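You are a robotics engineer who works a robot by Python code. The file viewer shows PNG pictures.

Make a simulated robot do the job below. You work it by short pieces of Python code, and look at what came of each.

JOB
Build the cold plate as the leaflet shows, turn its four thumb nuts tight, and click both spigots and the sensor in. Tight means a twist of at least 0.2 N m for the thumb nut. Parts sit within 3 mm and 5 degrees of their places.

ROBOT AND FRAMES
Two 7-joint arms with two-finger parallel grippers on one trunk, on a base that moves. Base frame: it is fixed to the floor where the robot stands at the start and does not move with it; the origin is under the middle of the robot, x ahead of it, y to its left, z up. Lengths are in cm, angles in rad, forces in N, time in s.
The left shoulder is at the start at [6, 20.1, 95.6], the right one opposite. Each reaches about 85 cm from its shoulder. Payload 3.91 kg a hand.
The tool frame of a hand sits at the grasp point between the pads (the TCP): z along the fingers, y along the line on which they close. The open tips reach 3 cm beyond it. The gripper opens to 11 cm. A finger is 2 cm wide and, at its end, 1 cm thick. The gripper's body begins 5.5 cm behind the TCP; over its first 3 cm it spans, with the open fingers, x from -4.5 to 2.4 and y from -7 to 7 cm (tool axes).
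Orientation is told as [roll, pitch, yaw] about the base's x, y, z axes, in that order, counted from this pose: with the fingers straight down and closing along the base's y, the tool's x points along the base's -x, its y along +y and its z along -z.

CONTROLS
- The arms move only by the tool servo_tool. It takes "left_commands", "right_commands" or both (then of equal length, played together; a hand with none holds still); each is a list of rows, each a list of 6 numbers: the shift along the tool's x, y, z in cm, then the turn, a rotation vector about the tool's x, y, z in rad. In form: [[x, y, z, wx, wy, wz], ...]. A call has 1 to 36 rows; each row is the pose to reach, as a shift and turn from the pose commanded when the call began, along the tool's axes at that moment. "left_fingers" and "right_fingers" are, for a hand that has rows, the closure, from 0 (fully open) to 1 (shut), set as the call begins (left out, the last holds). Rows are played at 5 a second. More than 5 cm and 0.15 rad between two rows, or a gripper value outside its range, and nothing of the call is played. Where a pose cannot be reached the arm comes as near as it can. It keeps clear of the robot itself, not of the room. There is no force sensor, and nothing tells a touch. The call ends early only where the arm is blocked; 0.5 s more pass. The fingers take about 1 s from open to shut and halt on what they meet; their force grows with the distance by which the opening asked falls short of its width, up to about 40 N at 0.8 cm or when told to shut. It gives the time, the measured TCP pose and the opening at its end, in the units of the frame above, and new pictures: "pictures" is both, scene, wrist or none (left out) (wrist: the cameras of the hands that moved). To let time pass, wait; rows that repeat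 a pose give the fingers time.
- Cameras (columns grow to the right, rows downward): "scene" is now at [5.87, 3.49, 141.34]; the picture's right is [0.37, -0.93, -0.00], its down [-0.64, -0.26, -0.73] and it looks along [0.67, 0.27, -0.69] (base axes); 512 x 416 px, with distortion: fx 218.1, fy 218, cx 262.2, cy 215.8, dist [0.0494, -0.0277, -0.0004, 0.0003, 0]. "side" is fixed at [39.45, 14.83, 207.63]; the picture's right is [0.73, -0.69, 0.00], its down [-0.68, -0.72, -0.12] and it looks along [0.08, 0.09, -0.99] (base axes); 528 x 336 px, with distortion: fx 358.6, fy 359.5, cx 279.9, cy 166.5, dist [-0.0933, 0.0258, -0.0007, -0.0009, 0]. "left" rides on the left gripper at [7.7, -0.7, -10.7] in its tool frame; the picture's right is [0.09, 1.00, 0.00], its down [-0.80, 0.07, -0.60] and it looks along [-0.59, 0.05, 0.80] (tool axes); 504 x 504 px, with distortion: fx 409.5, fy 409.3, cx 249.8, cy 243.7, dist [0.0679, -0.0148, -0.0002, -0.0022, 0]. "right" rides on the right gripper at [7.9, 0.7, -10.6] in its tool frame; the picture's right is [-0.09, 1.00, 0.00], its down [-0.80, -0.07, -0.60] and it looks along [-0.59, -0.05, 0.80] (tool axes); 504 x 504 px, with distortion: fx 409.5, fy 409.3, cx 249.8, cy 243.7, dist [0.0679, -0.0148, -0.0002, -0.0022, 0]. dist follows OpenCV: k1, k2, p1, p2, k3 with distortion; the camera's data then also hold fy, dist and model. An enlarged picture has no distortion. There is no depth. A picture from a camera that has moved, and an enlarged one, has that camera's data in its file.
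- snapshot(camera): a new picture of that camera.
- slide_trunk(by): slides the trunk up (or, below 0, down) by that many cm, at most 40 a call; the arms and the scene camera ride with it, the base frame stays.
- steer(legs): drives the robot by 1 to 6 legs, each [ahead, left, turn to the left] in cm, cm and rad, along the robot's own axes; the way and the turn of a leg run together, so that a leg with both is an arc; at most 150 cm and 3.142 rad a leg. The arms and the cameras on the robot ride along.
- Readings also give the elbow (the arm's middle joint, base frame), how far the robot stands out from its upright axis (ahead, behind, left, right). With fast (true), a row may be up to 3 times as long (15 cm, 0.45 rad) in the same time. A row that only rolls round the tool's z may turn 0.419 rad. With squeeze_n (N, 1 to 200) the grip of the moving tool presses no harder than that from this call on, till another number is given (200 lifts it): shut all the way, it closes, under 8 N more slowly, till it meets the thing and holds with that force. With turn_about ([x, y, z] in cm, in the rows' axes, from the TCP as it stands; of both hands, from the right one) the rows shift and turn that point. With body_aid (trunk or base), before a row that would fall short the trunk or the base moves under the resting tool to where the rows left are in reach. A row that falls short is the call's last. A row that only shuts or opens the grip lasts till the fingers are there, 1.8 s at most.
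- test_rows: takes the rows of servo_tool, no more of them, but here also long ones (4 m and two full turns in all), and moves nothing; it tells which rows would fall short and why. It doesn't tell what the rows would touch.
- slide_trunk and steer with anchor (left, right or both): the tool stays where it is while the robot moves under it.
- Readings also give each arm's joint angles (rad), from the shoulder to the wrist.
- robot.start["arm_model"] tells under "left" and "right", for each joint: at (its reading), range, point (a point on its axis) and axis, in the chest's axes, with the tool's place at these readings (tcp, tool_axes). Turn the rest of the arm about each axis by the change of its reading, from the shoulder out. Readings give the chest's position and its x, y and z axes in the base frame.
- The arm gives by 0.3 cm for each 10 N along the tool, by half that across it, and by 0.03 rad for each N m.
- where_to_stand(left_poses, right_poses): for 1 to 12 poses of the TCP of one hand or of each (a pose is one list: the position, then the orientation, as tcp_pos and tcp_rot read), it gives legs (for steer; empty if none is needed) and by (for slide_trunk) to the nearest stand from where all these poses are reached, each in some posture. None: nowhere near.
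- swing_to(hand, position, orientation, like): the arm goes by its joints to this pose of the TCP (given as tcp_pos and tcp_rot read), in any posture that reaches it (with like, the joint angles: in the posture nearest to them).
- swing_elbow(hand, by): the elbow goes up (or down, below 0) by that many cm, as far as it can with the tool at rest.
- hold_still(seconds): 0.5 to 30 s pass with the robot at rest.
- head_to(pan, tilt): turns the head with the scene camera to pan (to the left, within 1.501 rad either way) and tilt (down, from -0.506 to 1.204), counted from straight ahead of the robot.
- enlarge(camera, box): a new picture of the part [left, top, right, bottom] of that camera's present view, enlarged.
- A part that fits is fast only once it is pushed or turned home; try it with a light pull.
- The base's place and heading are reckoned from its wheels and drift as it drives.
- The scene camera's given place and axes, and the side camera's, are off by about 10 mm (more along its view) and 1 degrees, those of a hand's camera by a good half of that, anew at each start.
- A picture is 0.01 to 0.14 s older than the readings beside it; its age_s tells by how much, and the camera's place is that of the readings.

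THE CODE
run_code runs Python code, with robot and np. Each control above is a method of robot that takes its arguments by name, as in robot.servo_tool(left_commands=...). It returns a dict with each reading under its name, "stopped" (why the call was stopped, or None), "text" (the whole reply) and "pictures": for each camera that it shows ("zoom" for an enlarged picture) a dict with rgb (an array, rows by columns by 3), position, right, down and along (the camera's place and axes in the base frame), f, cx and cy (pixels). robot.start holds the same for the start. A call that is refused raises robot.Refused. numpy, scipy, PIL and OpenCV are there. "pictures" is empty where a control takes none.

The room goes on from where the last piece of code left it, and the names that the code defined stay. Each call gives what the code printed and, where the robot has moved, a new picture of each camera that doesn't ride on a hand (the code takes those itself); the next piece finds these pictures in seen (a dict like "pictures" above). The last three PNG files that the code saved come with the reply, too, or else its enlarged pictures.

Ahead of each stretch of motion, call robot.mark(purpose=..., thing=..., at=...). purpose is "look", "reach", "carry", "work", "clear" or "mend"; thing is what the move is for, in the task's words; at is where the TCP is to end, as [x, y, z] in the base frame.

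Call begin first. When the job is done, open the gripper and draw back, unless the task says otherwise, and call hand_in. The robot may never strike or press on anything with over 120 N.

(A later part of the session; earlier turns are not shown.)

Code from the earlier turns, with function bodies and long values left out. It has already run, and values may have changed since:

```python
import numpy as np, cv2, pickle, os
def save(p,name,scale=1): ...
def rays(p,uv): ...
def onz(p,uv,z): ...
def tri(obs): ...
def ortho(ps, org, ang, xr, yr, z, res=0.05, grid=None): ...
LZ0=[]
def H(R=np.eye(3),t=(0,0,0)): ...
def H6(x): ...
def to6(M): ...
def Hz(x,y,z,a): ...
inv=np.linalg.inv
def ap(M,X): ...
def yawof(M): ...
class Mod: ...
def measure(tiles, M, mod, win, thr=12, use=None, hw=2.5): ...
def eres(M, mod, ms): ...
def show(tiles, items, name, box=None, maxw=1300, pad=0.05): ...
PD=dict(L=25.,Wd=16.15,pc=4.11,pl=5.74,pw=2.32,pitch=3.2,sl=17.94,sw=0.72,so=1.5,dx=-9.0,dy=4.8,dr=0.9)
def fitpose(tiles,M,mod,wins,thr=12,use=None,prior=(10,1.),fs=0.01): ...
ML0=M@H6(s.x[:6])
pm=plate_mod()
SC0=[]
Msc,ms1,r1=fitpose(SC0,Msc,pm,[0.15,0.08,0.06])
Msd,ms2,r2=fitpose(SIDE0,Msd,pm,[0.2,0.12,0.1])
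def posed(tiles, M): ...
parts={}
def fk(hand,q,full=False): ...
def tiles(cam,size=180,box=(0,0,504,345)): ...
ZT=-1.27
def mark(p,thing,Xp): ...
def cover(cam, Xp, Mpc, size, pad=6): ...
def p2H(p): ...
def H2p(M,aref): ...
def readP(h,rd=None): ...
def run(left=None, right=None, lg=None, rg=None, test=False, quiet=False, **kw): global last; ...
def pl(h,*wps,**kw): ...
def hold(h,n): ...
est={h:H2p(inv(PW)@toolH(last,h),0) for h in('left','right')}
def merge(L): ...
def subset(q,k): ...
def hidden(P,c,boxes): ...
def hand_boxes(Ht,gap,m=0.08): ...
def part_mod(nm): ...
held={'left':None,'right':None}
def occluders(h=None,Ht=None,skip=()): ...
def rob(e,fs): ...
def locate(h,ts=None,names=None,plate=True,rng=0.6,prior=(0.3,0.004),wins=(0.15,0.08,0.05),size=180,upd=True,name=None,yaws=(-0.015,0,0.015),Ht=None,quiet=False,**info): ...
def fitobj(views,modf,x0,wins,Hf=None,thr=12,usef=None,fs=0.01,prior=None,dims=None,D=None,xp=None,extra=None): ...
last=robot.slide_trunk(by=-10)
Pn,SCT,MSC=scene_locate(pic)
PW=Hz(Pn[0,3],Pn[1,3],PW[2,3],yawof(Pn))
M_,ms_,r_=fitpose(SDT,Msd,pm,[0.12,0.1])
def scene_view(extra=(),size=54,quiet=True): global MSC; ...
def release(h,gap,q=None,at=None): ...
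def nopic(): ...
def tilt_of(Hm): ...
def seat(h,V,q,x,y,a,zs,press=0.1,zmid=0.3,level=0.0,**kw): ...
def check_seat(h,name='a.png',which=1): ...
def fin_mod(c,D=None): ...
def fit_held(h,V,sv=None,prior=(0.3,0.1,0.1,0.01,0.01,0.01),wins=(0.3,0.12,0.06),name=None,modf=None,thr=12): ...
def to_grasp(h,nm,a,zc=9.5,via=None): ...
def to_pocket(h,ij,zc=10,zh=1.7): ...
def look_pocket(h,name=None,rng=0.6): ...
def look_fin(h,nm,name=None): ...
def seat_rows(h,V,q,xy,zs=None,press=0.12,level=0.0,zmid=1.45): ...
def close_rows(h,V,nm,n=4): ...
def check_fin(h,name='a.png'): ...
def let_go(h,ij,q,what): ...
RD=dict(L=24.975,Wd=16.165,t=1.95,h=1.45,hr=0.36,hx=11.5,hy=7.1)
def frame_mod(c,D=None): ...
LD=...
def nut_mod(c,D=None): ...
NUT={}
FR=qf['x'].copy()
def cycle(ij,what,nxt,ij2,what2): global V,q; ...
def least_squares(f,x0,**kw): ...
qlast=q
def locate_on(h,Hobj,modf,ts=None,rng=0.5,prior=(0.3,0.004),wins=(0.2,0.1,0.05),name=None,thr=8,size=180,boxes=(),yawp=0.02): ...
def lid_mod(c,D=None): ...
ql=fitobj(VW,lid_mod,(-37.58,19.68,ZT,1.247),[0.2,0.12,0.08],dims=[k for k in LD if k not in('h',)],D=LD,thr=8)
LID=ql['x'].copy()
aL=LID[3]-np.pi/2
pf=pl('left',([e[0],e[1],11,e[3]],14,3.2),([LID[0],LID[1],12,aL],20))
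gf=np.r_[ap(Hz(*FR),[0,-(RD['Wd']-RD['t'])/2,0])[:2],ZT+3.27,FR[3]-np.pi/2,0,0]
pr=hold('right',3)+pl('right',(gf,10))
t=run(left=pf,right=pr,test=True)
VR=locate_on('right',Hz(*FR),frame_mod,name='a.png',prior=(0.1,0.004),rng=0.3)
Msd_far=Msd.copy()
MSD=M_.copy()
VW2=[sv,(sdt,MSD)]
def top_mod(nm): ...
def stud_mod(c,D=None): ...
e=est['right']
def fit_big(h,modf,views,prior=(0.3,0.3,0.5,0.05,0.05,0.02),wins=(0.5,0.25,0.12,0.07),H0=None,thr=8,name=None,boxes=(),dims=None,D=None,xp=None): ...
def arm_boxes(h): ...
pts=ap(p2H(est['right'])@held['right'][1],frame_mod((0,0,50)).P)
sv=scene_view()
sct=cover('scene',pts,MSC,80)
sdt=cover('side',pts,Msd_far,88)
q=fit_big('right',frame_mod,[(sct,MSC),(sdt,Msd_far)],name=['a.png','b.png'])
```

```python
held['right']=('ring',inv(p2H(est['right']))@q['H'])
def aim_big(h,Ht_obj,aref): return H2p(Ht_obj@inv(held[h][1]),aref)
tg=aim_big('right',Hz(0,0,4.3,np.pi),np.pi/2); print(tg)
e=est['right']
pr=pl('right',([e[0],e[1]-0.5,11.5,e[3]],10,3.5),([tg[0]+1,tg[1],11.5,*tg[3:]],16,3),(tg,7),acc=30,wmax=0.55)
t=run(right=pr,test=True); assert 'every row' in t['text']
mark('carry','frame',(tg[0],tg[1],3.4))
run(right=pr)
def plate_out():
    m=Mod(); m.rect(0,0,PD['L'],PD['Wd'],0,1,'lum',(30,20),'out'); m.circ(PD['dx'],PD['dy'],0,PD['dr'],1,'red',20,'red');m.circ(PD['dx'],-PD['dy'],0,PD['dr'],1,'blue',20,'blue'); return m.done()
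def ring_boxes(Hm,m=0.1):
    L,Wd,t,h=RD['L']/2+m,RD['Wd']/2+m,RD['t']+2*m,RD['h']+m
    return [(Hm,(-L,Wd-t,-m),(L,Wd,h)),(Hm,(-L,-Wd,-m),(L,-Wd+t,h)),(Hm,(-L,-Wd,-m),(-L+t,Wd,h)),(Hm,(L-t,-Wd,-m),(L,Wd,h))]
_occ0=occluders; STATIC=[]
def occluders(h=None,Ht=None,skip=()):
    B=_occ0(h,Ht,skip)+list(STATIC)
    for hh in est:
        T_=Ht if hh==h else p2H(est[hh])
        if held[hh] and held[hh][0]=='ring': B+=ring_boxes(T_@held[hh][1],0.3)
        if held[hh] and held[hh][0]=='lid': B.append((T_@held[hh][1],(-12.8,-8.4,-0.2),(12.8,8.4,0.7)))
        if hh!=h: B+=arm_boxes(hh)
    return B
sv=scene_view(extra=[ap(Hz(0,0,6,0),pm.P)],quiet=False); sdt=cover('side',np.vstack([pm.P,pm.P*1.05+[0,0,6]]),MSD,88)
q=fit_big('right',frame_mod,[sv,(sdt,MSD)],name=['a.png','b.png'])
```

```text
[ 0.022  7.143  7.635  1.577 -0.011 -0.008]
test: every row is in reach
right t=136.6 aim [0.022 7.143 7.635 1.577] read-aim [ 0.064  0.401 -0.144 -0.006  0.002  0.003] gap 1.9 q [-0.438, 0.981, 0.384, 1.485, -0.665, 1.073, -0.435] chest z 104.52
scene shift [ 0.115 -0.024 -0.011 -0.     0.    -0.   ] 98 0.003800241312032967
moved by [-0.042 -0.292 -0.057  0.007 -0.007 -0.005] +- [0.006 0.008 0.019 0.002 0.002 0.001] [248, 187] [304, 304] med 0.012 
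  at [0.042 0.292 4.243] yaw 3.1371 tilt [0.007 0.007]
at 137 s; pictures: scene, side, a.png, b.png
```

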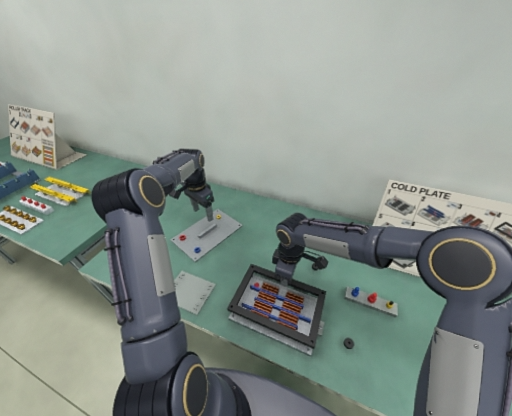

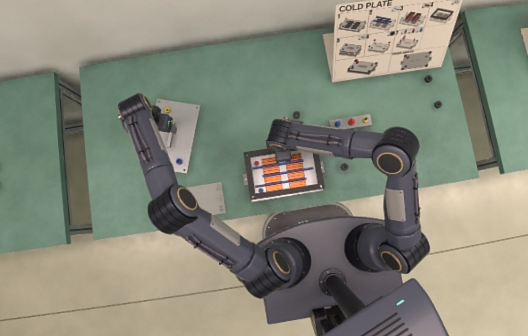

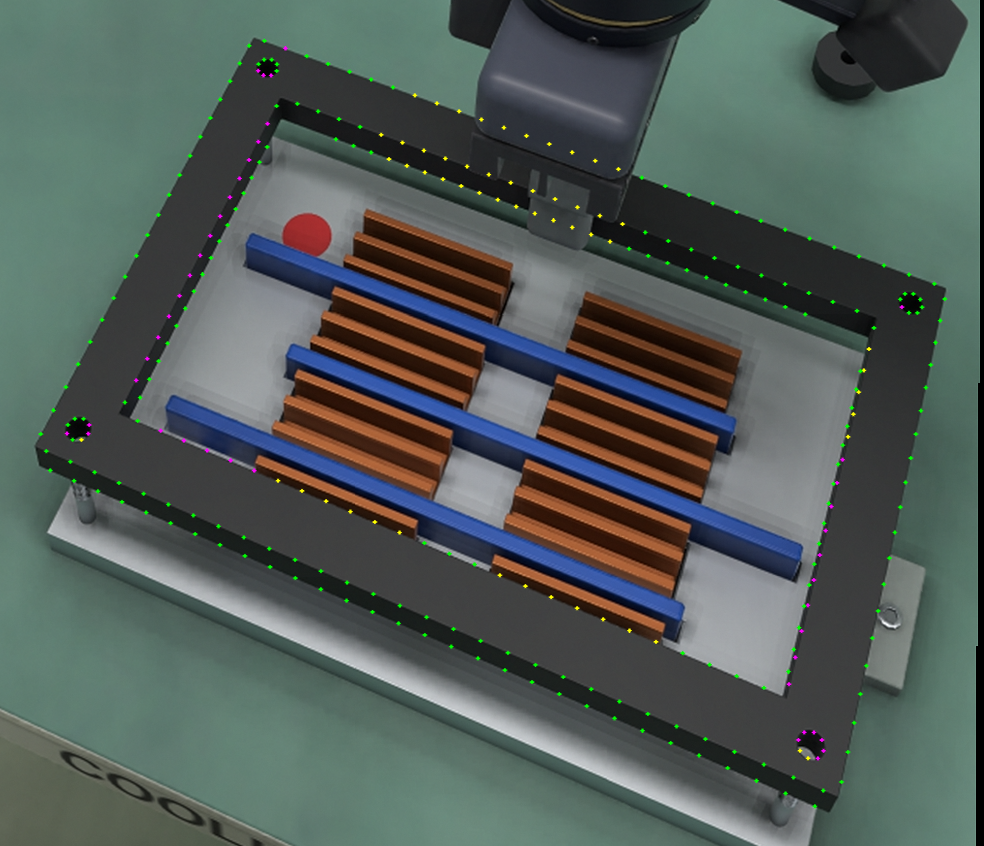

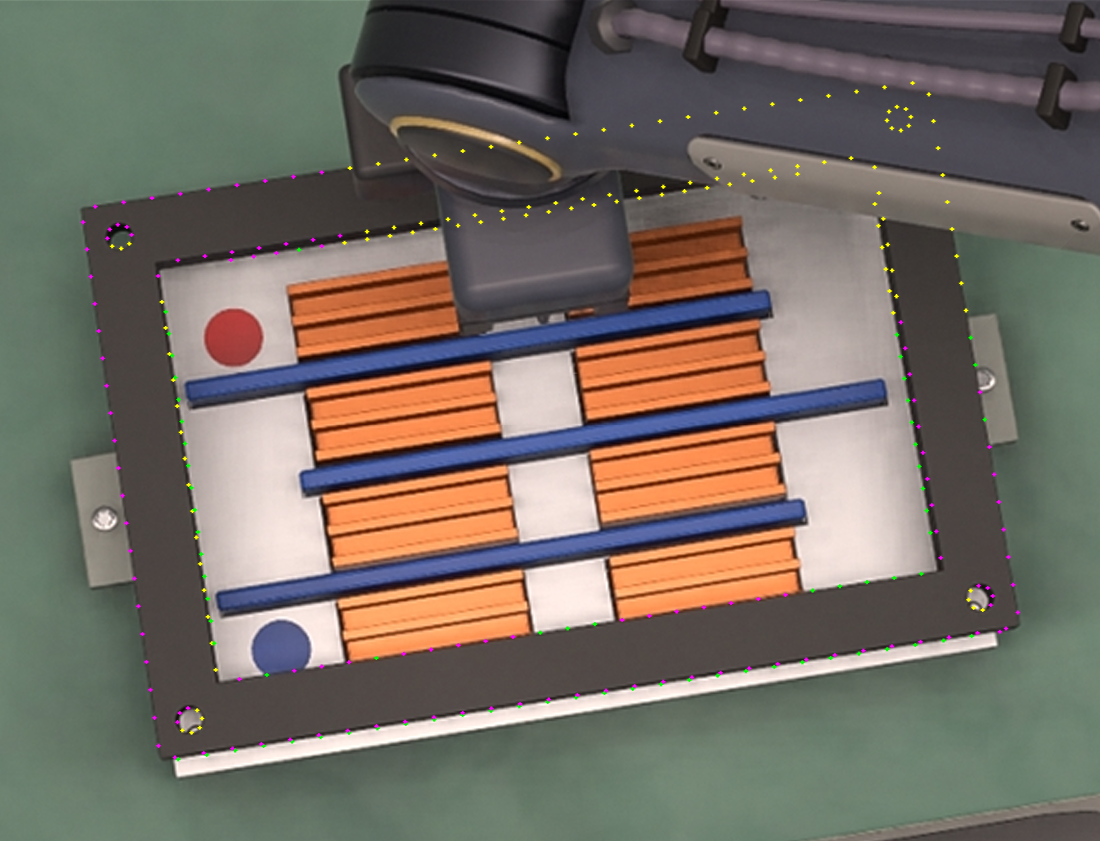

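```python
PH={}
for k in parts:
    q_=fitobj(VW2,top_mod(k),np.zeros(6),[0.1,0.06],Hf=lambda x:Hz(*parts[k])@H6(x),prior=(0.2,0.2,0.3,0.003,0.003,0.05),thr=8)
    PH[k]=q_['H']; parts[k]=np.r_[q_['H'][:3,3],yawof(q_['H'])]
fins=[k for k in parts if k[0]=='F']
def plate_model():
    L=[(np.eye(4),pm,'')]
    for k in fins:
        m=top_mod(k)(np.array([0,0,50.])); m.P=m.P+[0,0,0.0]; L.append((Hz(*parts[k]),m,k))
    return merge(L)
def scene_view(extra=(),size=54,quiet=True,ts=None):
    global MSC
    ts=ts or cover('scene',np.vstack([pm.P]+[np.reshape(e,(-1,3)) for e in extra]),MSC,size,5)
    c=inv(MSC)[:3,3];m=plate_model();use=~hidden(m.P+[0,0,0.08]*(m.P[:,2:]>1),c,occluders());x=np.zeros(6);M0=MSC.copy()
    for w in (0.15,0.1,0.06):
        ms=measure(ts,M0@H6(x),m,w,12,use);k=np.sqrt(min(1,60/len(ms[0])))
        x=least_squares(lambda x:np.r_[k*rob(eres(M0@H6(x),m,ms),max(0.012,w/5)),x[:3]/0.15,x[3:]/0.0015],x).x
    MSC=M0@H6(x);r=eres(MSC,m,ms)
    if not quiet: print('scene shift',x,len(r),np.median(abs(r)))
    return ts,MSC.copy()
sv=scene_view(ts=sv[0],quiet=False)
m=plate_model(); use=~hidden(m.P+[0,0,0.08]*(m.P[:,2:]>1),inv(MSD)[:3,3],occluders()); M_,ms_,r_=fitpose(sdt,MSD,m,[0.1,0.07],use=use,prior=(0.1,0.0005)); print('side shift',to6(inv(MSD)@M_),len(r_),np.median(abs(r_)))
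q=fit_big('right',frame_mod,[sv,(sdt,MSD)],H0=q['H'],wins=(0.12,0.07),dims=['L','Wd','t','h','hr'],D=RD); print({k:round(float(v),3) for k,v in q['D'].items()})
for vw in ([sv],[(sdt,MSD)]): q_=fit_big('right',frame_mod,vw,H0=q['H'],wins=(0.12,0.07),D=q['D'],prior=(0.3,0.3,0.02,0.002,0.002,0.02))
V=locate('right',names=fins,rng=0.5,upd=False,wins=(0.12,0.06),prior=(0.4,0.005),name='a.png')
print('frame by hand camera + grip',to6(V['T']@held['right'][1]))
```

```text
scene shift [-0.004  0.    -0.004 -0.     0.    -0.   ] 501 0.004809686289597857
side shift [-0.01  -0.012 -0.087 -0.008  0.013  0.001] 382 0.020568006093602383
moved by [ 0.004 -0.028 -0.062  0.003  0.001  0.   ] +- [0.005 0.009 0.03  0.002 0.002 0.001] [248, 187] [304, 304] med 0.008 
  at [0.038 0.32  4.181] yaw 3.1373 tilt [0.006 0.01 ]
{'L': 25.018, 'Wd': 16.205, 't': 1.929, 'h': 1.354, 'hr': 0.372, 'hx': 11.5, 'hy': 7.1}
moved by [ 0.002 -0.001 -0.003 -0.    -0.     0.   ] +- [0.005 0.008 0.015 0.001 0.001 0.001] [248] [304] med 0.007 
  at [0.036 0.321 4.178] yaw 3.1377 tilt [0.006 0.01 ]
moved by [-0.007  0.001  0.004  0.001  0.    -0.001] +- [0.006 0.005 0.018 0.002 0.002 0.001] [187] [304] med 0.013 
  at [0.044 0.319 4.185] yaw 3.1366 tilt [0.005 0.011]
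right seen [ 0.051  7.409  7.455  1.569 -0.009 -0.003] seen-aim [ 0.029  0.266 -0.18  -0.008  0.002  0.005] n 238/266 med 0.018
frame by hand camera + grip [-0.009  0.273  4.105 -0.007 -0.003  3.134]
at 137 s; pictures: a.png
```

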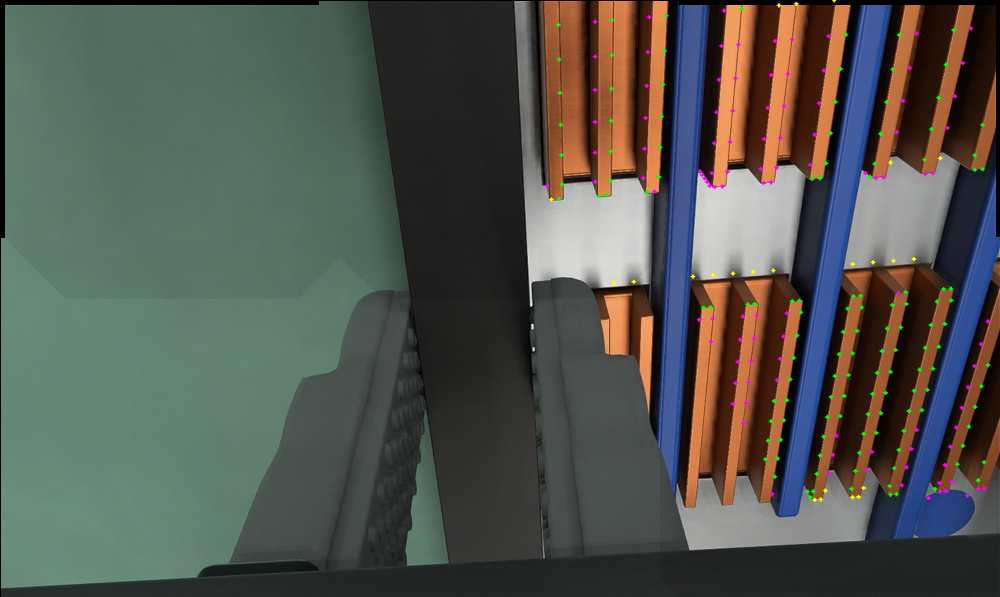

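```python
RD.update({k:float(v) for k,v in q['D'].items()})
def move_big(h,Hnow,Htarget):
    # pose of the tool that takes the held part from where it is seen to the target
    return H2p(Htarget@inv(Hnow)@p2H(est[h]),est[h][3])
def resync(h,Hnow): est[h]=H2p(Hnow@inv(held[h][1]),est[h][3])
resync('right',q['H'])
tg=aim_big('right',Hz(0,0,3.65,np.pi),np.pi/2)
run(right=pl('right',(tg,2.5),acc=10))
sv=scene_view(extra=[ap(Hz(0,0,6,0),pm.P)],quiet=False); sdt=cover('side',np.vstack([pm.P,pm.P*1.05+[0,0,6]]),MSD,88)
q=fit_big('right',frame_mod,[sv,(sdt,MSD)],wins=(0.2,0.12,0.07))
save(ortho(posed(sdt,MSD),(0,0),0,(-14,14),(-9,9),3.43,0.025),'a.png')
```

```text
right t=137.5 aim [0.022 7.143 6.985 1.577] read-aim [-0.036  0.053  0.196  0.002  0.008  0.001] gap 1.9 q [-0.443, 0.983, 0.38, 1.499, -0.674, 1.056, -0.429] chest z 104.52
scene shift [ 0.005 -0.002  0.006 -0.     0.     0.   ] 503 0.005282109265001695
moved by [-0.037 -0.042  0.026  0.005 -0.006  0.005] +- [0.005 0.008 0.019 0.001 0.002 0.001] [256, 186] [304, 304] med 0.009 
  at [0.037 0.042 3.676] yaw -3.1362 tilt [0.006 0.005]
at 138 s; pictures: scene, side, a.png
```

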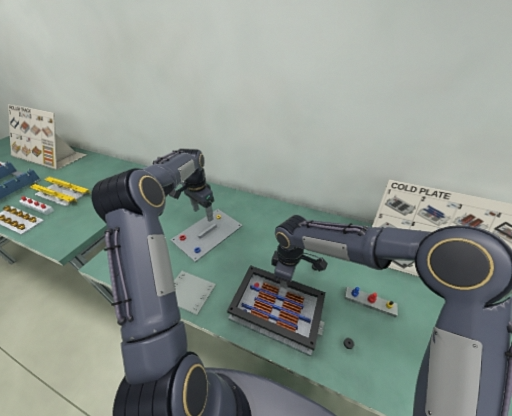

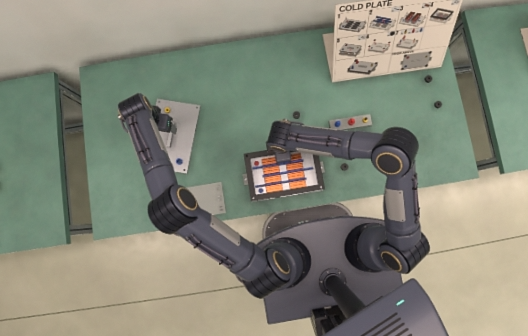

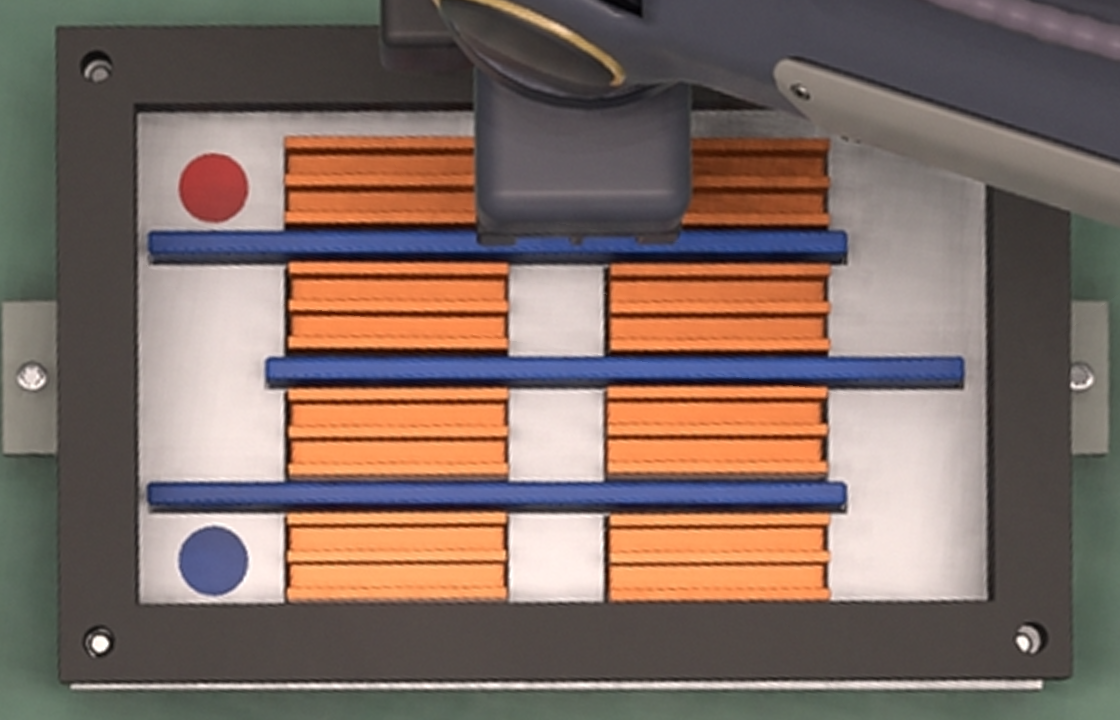

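```python
resync('right',q['H']); e=est['right'].copy()
tg=aim_big('right',Hz(0.005,0.005,3.5,np.pi+0.002),np.pi/2); t2=tg.copy(); t2[2]-=0.8
run(right=pl('right',(tg,2,0.05),(t2,2),acc=10))
sv=scene_view(extra=[ap(Hz(0,0,5,0),pm.P)]); sdt=cover('side',np.vstack([pm.P,pm.P*1.05+[0,0,6]]),MSD,88)
q=fit_big('right',frame_mod,[sv,(sdt,MSD)],wins=(0.4,0.2,0.12,0.07))
assert q['H'][2,3]<2.9 and np.abs(q['H'][:2,2]).max()<0.02
resync('right',q['H'])
tg=aim_big('right',Hz(0,0,-0.05,np.pi),np.pi/2); t1=tg.copy(); t1[2]=est['right'][2]-0.5
run(right=pl('right',(t1,3,0.2),(tg,3),acc=10))
sv=scene_view(extra=[ap(Hz(0,0,5,0),pm.P)]); sdt=cover('side',np.vstack([pm.P,pm.P*1.05+[0,0,6]]),MSD,88)
q=fit_big('right',frame_mod,[sv,(sdt,MSD)],wins=(0.3,0.12,0.07),name=['a.png'])
```

```text
right t=138.6 aim [0.012 7.148 6.035 1.579] read-aim [-0.113  0.049  0.006 -0.008  0.015  0.011] gap 1.9 q [-0.452, 0.998, 0.365, 1.504, -0.688, 1.037, -0.408] chest z 104.52
moved by [ 0.018 -0.067 -0.071 -0.003  0.002 -0.005] +- [0.005 0.008 0.019 0.002 0.002 0.001] [245, 189] [304, 304] med 0.009 
  at [-0.013  0.072  2.629] yaw 3.1390 tilt [-0.002 -0.003]
right t=140.3 aim [0.022 7.143 3.285 1.577] read-aim [-0.062 -0.05   0.096 -0.004  0.007  0.009] gap 1.9 q [-0.445, 1.045, 0.344, 1.517, -0.707, 0.979, -0.4] chest z 104.52
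moved by [-0.013  0.094  0.163  0.009  0.    -0.   ] +- [0.006 0.009 0.022 0.002 0.002 0.001] [229, 174] [304, 304] med 0.013 
  at [ 0.013 -0.094  0.113] yaw 3.1414 tilt [-0.     0.009]
at 140 s; pictures: scene, side, a.png
```

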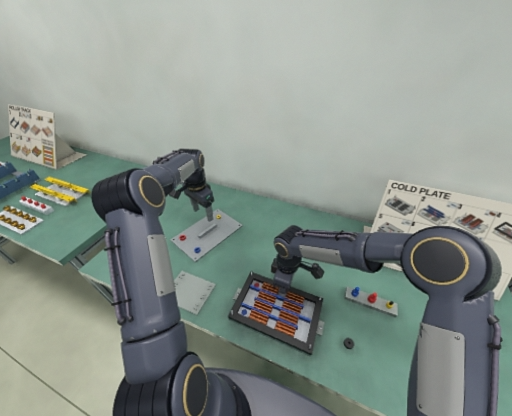

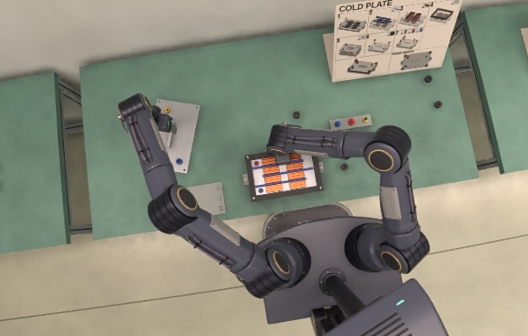

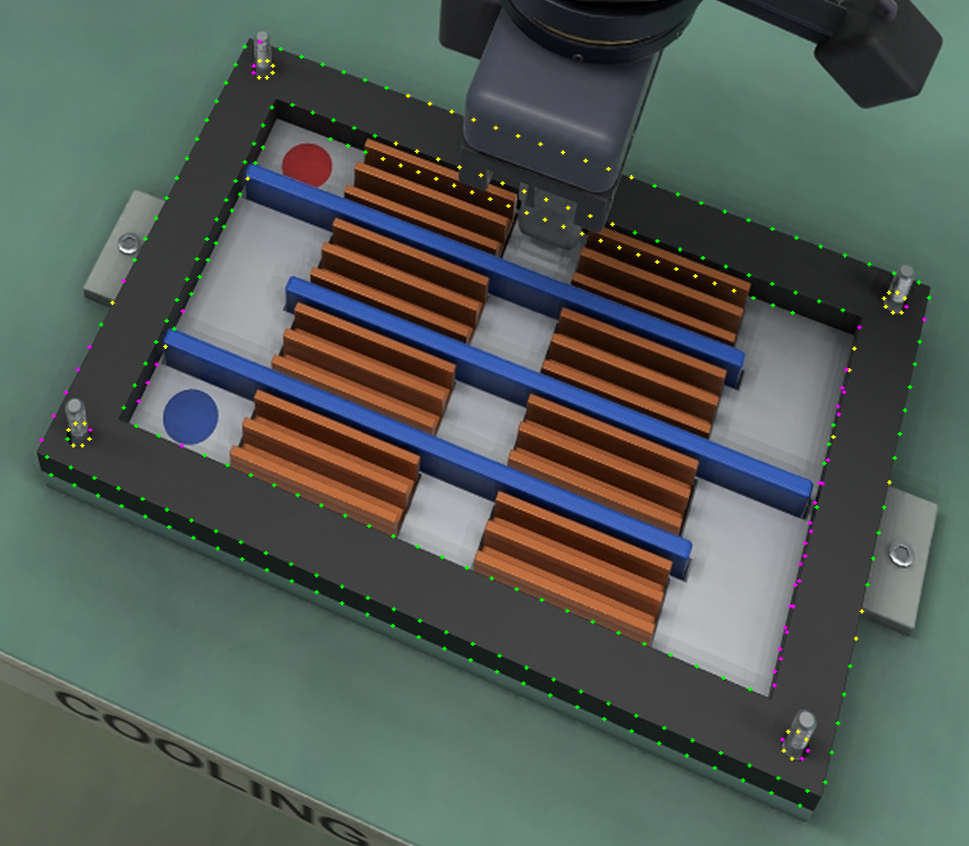

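```python
VL=locate_on('left',Hz(*LID),lid_mod,name='a.png',prior=(0.4,0.004)); print('read',readP('left'))
def cam_in_plate(cam,M): return dict(robot.start['pictures'][cam],position=inv(M)[:3,3],right=inv(M)[:3,0],down=inv(M)[:3,1],along=inv(M)[:3,2])
sc=cam_in_plate('scene',MSC); sd=cam_in_plate('side',Msd_far)
print('leaflet top left',tri([(sc,(390.5,180)),(sd,(337.5,0.5))]),'bottom left',tri([(sc,(362,256)),(sd,(331.5,85))]))
# line from the bottom corner along the left edge
p1=onz(sd,[(331.5,85)],ZT)[0]; d=rays(sc,[(390.5,180)])[0]; t_=(p1[0]-sc['position'][0])/d[0]; print(p1,sc['position']+t_*d)
```

```text
left seen [-37.444  19.557  11.899  -0.322  -0.004  -0.003] seen-aim [ 0.007 -0.103 -0.101  0.001 -0.004 -0.003] n 104/115 med 0.008 sd [0.015 0.022 0.011]
read [-37.529  19.744  12.041  -0.319  -0.001   0.003]
leaflet top left (array([23.828, 47.273, 23.785]), [0.12615051426986812, 0.1261505142698685]) bottom left (array([21.632, 27.514,  3.723]), [0.22941002212789444, 0.22941002212789094])
[22.455 29.147 -1.27 ] [22.455 41.695 26.945]
at 140 s; pictures: a.png
```

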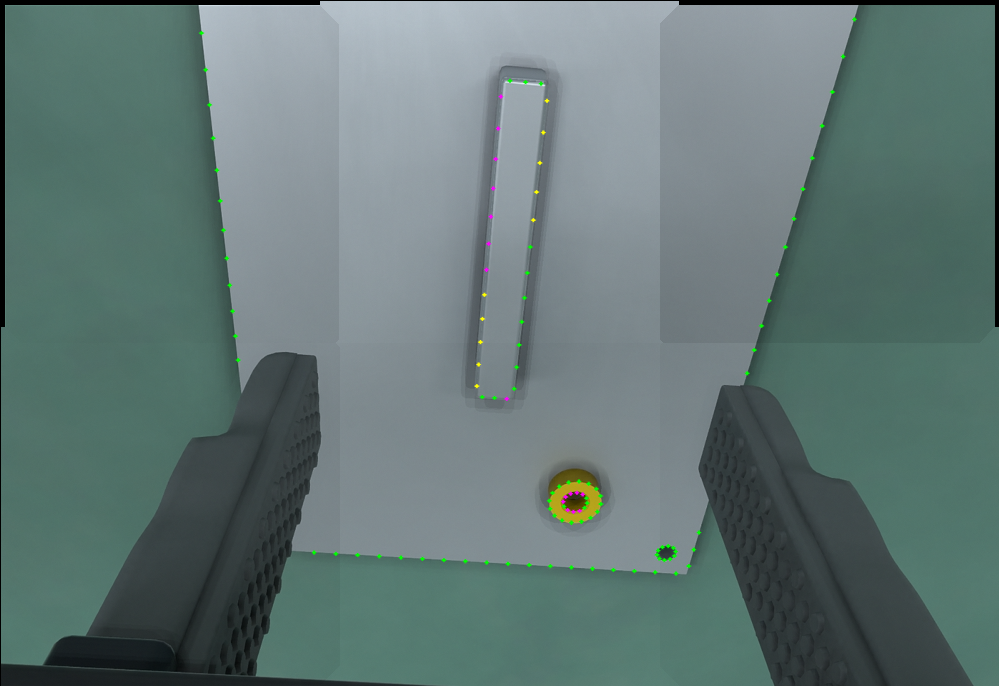

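```python
RINGH=q['H'].copy(); RINGH=Hz(0.01,-0.05,0.03,np.pi)
e=est['right']; mark('clear','frame',(e[0],e[1],10))
release('right',3.6); STATIC[:]=ring_boxes(RINGH,0.08)
NUT['N3']=np.array([59.85,15.85,ZT]); NUT['N4']=np.array([58.4,25.9,ZT]); NUT['N1'][2]=NUT['N2'][2]=ZT
N=NUT['N4']
pr=pl('right',([e[0],e[1],12,e[3]],14,3.2),([N[0]-3,N[1]-3,12,0.05],20,4),([N[0],N[1],7,0],10))
est['left']=VL['p'].copy()
gl=np.r_[LID[0],LID[1],2.4,aL,0,0]
pf=hold('left',3)+pl('left',(gl,10))
t=run(left=pf,right=pr,test=True); assert 'every row' in t['text']
mark('reach','lid',gl)
run(left=pf,right=pr,lg=3.2)
VL=locate_on('left',Hz(*LID),lid_mod,name='a.png',prior=(0.1,0.004),rng=0.2)
ts=tiles('right',100,(190,60,290,160)); save(ts[0],'b.png',2)
```

```text
test: every row is in reach
left t=146.4 aim [-37.451  19.661   2.4    -0.323] read-aim [ 0.173  0.124  0.001 -0.005  0.004  0.005] gap 3.21 q [0.476, 0.871, 0.024, 1.047, -0.372, 1.098, -0.644] chest z 104.53
right t=146.4 aim [58.4 25.9  7.   0. ] read-aim [ 0.033 -0.172  0.841  0.004  0.009 -0.007] gap 3.61 q [0.422, 1.004, 0.03, 0.613, -0.358, 1.379, -0.367] chest z 104.53
left seen [-37.295  19.583   2.362  -0.329   0.      0.004] seen-aim [ 0.156 -0.078 -0.038 -0.007  0.     0.004] n 47/55 med 0.001 sd [0.009 0.004 0.004]
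at 146 s; pictures: scene, side, a.png, b.png
```

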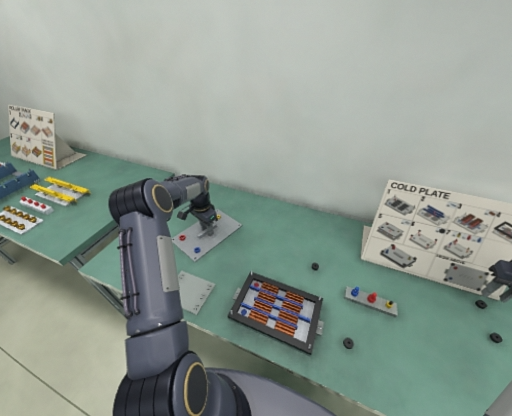

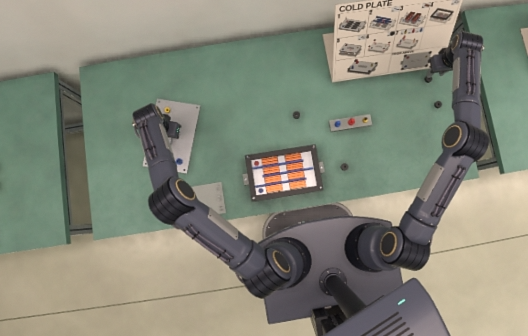

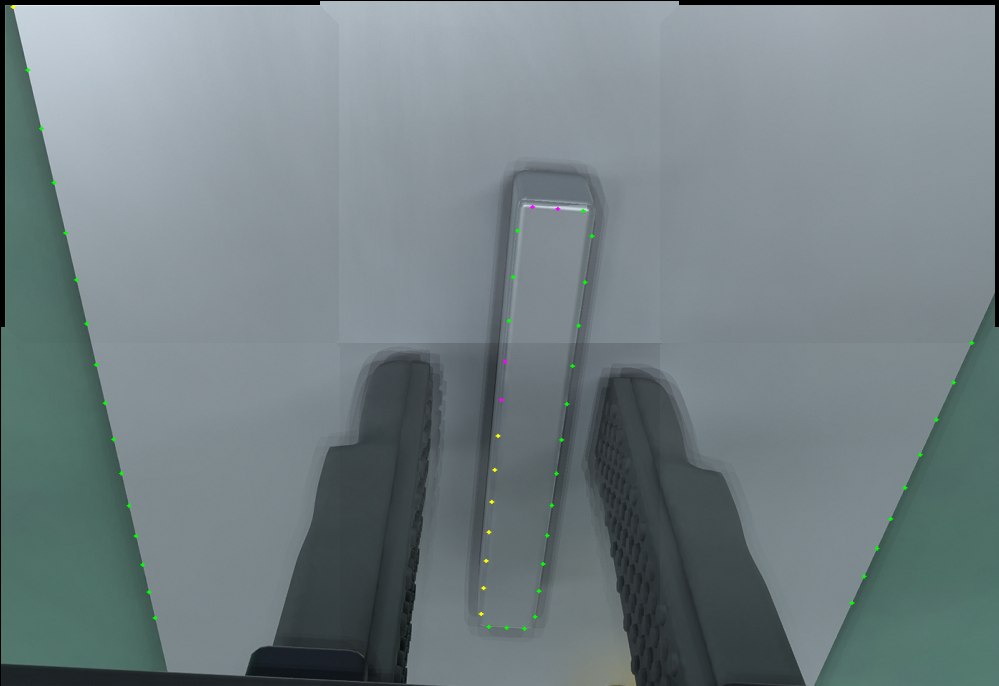

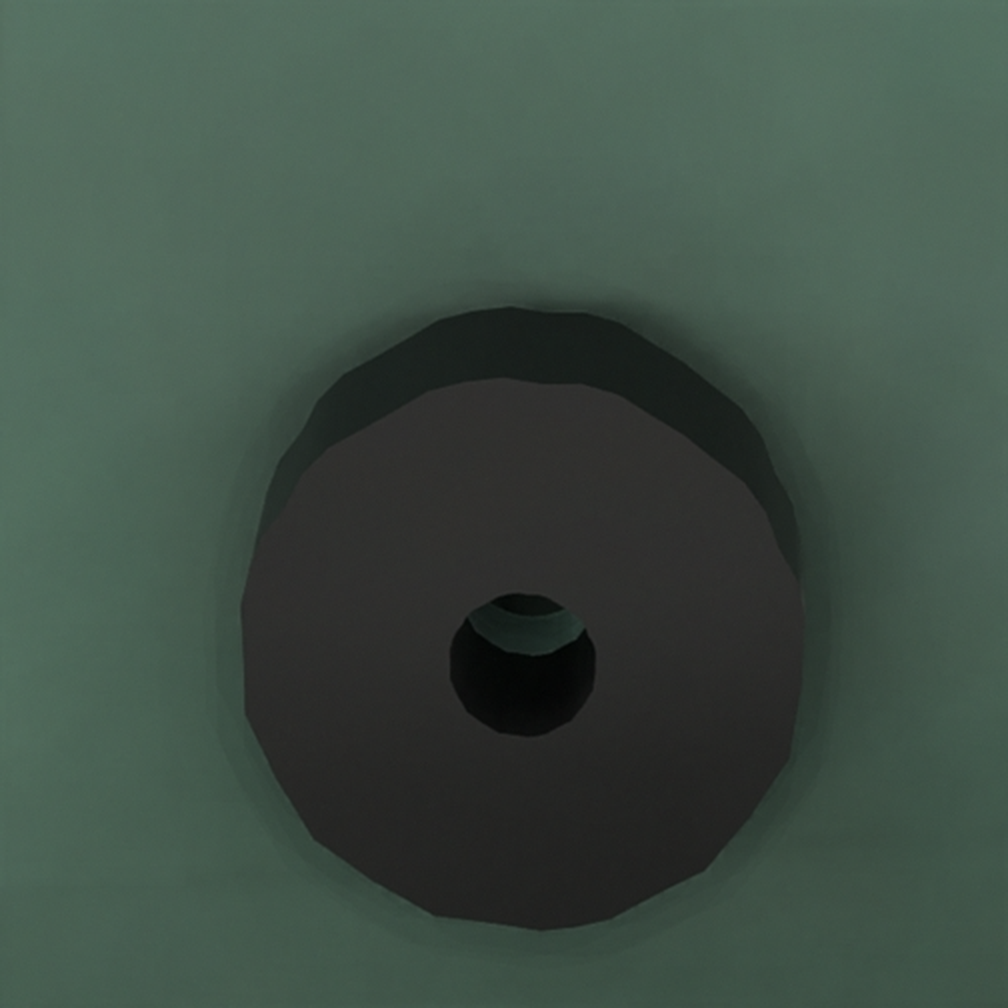

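```python
est['right']=readP('right')
def side_view(ts,M,c,w=4.0,res=0.008):
    # picture projected on the upright plane through c that faces the camera
    o=inv(M)[:3,3]; d=(np.array(c)-o); d[2]=0; d/=np.linalg.norm(d); r=np.array([d[1],-d[0],0])
    xs=np.arange(-w/2,w/2,res); zs=np.arange(w*0.75,-w*0.45,-res); X=np.array(c)+xs[None,:,None]*r+zs[:,None,None]*np.array([0,0,1.])
    out=np.zeros(X.shape,np.uint8); best=np.zeros(X.shape[:2]); Pc=ap(M,X.reshape(-1,3)); n=(Pc[:,:2]/Pc[:,2:]).reshape(X.shape[:2]+(2,))
    for p in ts:
        u=(n[...,0]*p['f']+p['cx']).astype(np.float32);v=(n[...,1]*p['f']+p['cy']).astype(np.float32);h,w_=p['rgb'].shape[:2]
        m=np.minimum(np.minimum(u,w_-1-u),np.minimum(v,h-1-v));k=m>best;out[k]=cv2.remap(p['rgb'],u,v,cv2.INTER_CUBIC)[k];best[k]=m[k]
    out=(255*(out/255.)**0.55).astype(np.uint8)
    for z in np.arange(-1,w*0.75,0.5): y=int((w*0.75-z)/res); cv2.line(out,(0,y),(14,y),(255,255,0),1); cv2.putText(out,'%g'%z,(16,y+4),0,0.4,(255,255,0),1)
    print('view elevation',np.degrees(np.arctan2(o[2]-c[2],np.linalg.norm((o-c)[:2]))))
    return out
t3_=cover('scene',[NUT['N3']],MSC,30)
save(np.hstack([side_view(SC0,Msc,NUT['N4']),side_view(t3_,MSC,NUT['N3']),side_view(LZ0,ML0,NUT['N1'])]),'a.png')
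PL={'blue':(21.75,14.25),'red':(26.75,14.25),'yellow':(31.8,14.25)}
tp=cover('scene',[(19,12,0),(34,16,5)],MSC,36); show(tp,[],'b.png',maxw=1200)
save(np.hstack([side_view(SC0,Msc,np.r_[PL[k],ZT],8,0.016) for k in PL]),'c.png')
```

```text
view elevation 29.138310474356114
view elevation 44.54847072755088
view elevation 44.408430947639744
view elevation 39.43541447879458
view elevation 38.18720446573394
view elevation 36.93050778900102
at 146 s; pictures: a.png, b.png, c.png
```

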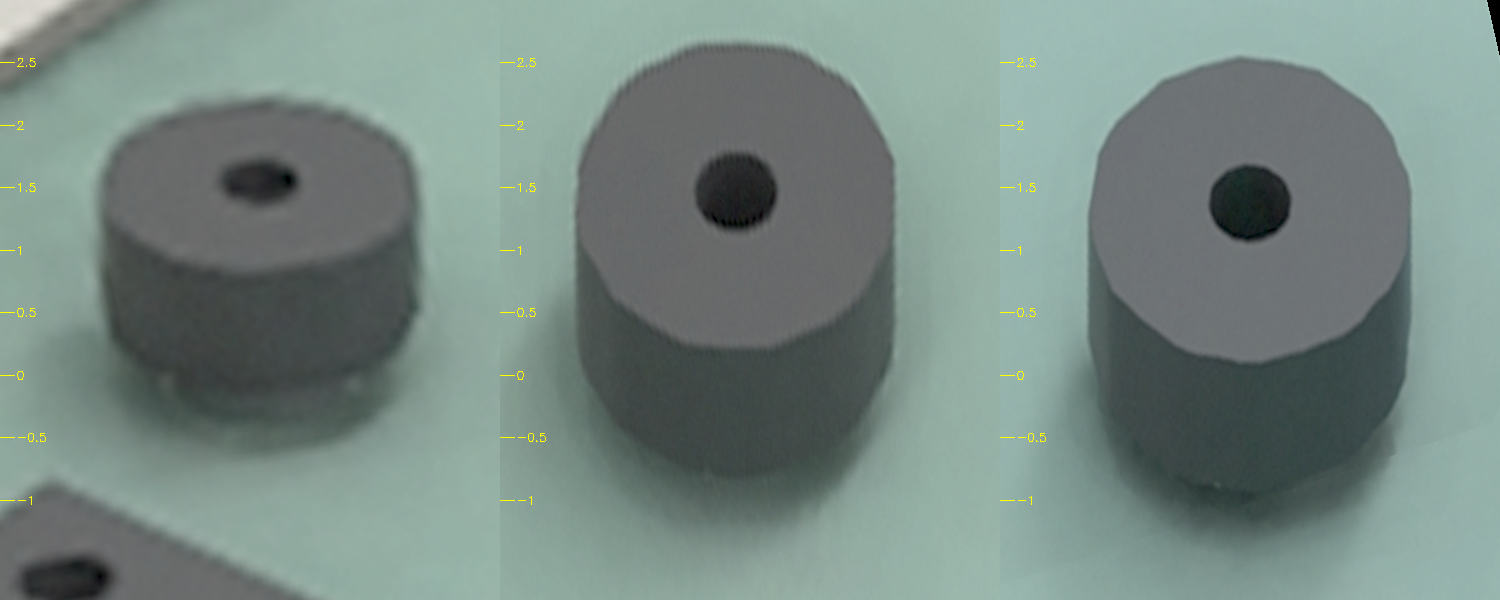

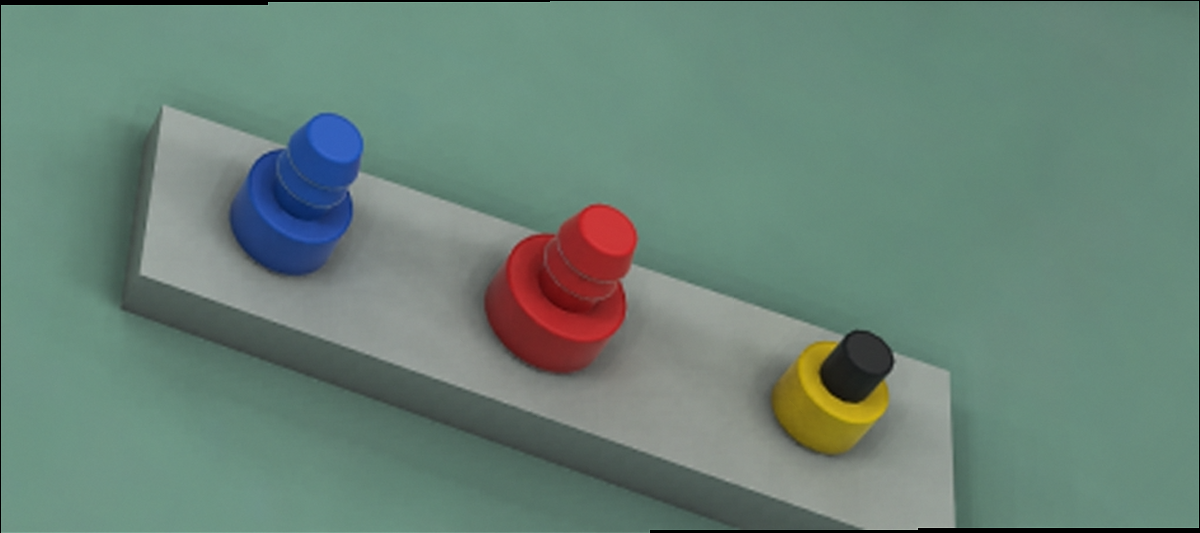

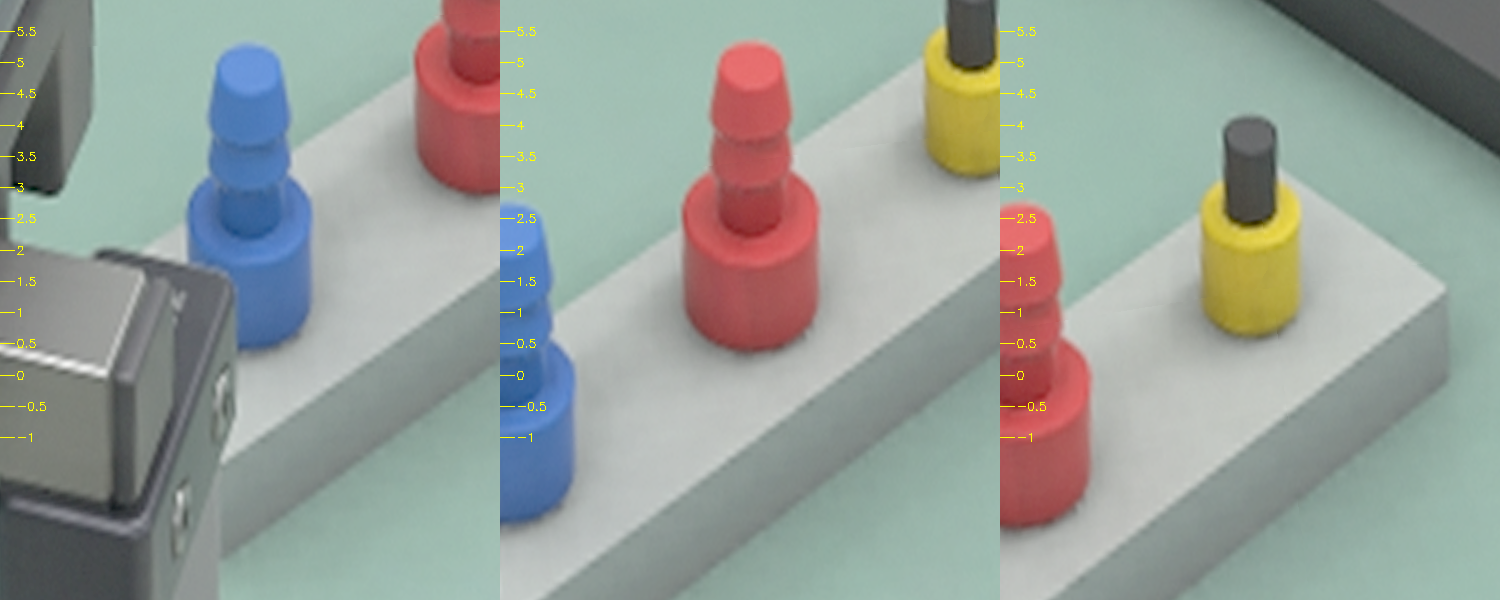

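```python
ND=dict(r=1.272,h=1.40,hb=0.40,hr=0.325)
def nut_mod(c,D=None):
    D=D or ND;m=Mod();r,h=D['r'],D['h'];d=np.array(c[:2],float);dn=np.linalg.norm(d);d/=dn+1e-9
    for a in np.arange(48)*2*np.pi/48:
        n=np.array([np.cos(a),np.sin(a),0]);t=np.array([-n[1],n[0],0]);front=(n[:2]@d)*dn>r
        def add(P,N,tag,pol): m.P.append(P);m.T.append(t);m.N.append(N);m.ch.append('lum');m.tag.append(tag);m.pol.append(pol)
        if front: add(n*r+[0,0,h],n,'crease',1);add(n*r+[0,0,D['hb']],n-np.array([0,0,1]),'bot',-1)
        else: add(n*r+[0,0,h],n,'top',-1)
    m.circ(0,0,h,D['hr'],1,'lum',24,'hole',-1)
    return m.done()
N=NUT['N4']
tsn=tiles('right',110,(170,40,330,200))
VR=locate_on('right',H(t=N),nut_mod,ts=tsn,name='a.png',prior=(0.2,0.002),yawp=0.002,wins=(0.15,0.08,0.05),thr=4)
qn=fitobj([(tsn,VR['M'])],nut_mod,N,[0.06],Hf=lambda x:H(t=x),dims=['hb','hr'],D=ND,thr=4,prior=(1,1,0.001)); print(qn['D'],qn['med'])
est['left']=VL['p'].copy()
run(left=[gl]*4,lg=0,squeeze_n=200)
held['left']=('lid',inv(p2H(est['left']))@Hz(*LID))
tg=aim_big('left',Hz(0,0,4.3,0),-np.pi/2); e=est['left']; print(tg)
pf=pl('left',([e[0],e[1],11,e[3]],8,3.5),([tg[0]-1,tg[1]+0.5,11,*tg[3:]],16,2.5),(tg,7),acc=30,wmax=0.55)
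est['right']=VR['p'].copy(); ZN=ZT+1.4-0.85+3
pr=pl('right',([N[0],N[1],ZN,0],8))
t=run(left=pf,right=pr,test=True); assert 'every row' in t['text']
mark('carry','lid',(0,0,5.1))
run(left=pf,right=pr)
sv=scene_view(extra=[ap(Hz(0,0,6,0),pm.P)],quiet=False) if False else None
sct=cover('scene',np.vstack([pm.P,pm.P*1.05+[0,0,6]]),MSC,54); sdt=cover('side',np.vstack([pm.P,pm.P*1.05+[0,0,6]]),MSD,88)
q=fit_big('left',lid_mod,[(sct,MSC),(sdt,MSD)],name=['b.png','c.png'])
```

```text
right seen [58.229 25.66   7.821  0.004  0.009 -0.007] seen-aim [-0.204 -0.068 -0.02   0.    -0.     0.   ] n 90/93 med 0.008 sd [0.02  0.016 0.038]
{'r': 1.272, 'h': 1.4, 'hb': np.float64(0.4027701935303976), 'hr': np.float64(0.3294557904609336)} 0.008126245421517082
left t=147.3 aim [-37.451  19.661   2.4    -0.323] read-aim [-0.145  0.11   0.211  0.004  0.003 -0.001] gap 1.15 q [0.478, 0.869, 0.023, 1.045, -0.37, 1.091, -0.639] chest z 104.53
[ 0.     0.     7.97  -1.571  0.     0.   ]
test: every row is in reach
left t=152.4 aim [ 0.     0.     7.97  -1.571] read-aim [-0.24   0.257  0.311  0.006  0.001 -0.002] gap 1.15 q [-0.091, 0.499, 0.354, 2.107, -0.674, 0.84, -0.623] chest z 104.45
right t=152.4 aim [58.4  25.9   2.28  0.  ] read-aim [ 0.086  0.192  0.011 -0.005  0.002 -0.002] gap 3.61 q [0.452, 1.094, 0.024, 0.606, -0.351, 1.299, -0.365] chest z 104.45
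moved by [-0.337  0.27   0.137 -0.002 -0.002  0.007] +- [0.006 0.008 0.019 0.002 0.002 0.001] [164, 52] [254, 254] med 0.009 
  at [-0.337  0.27   4.437] yaw 0.0066 tilt [-0.002  0.002]
at 152 s; pictures: scene, side, a.png, b.png, c.png
```

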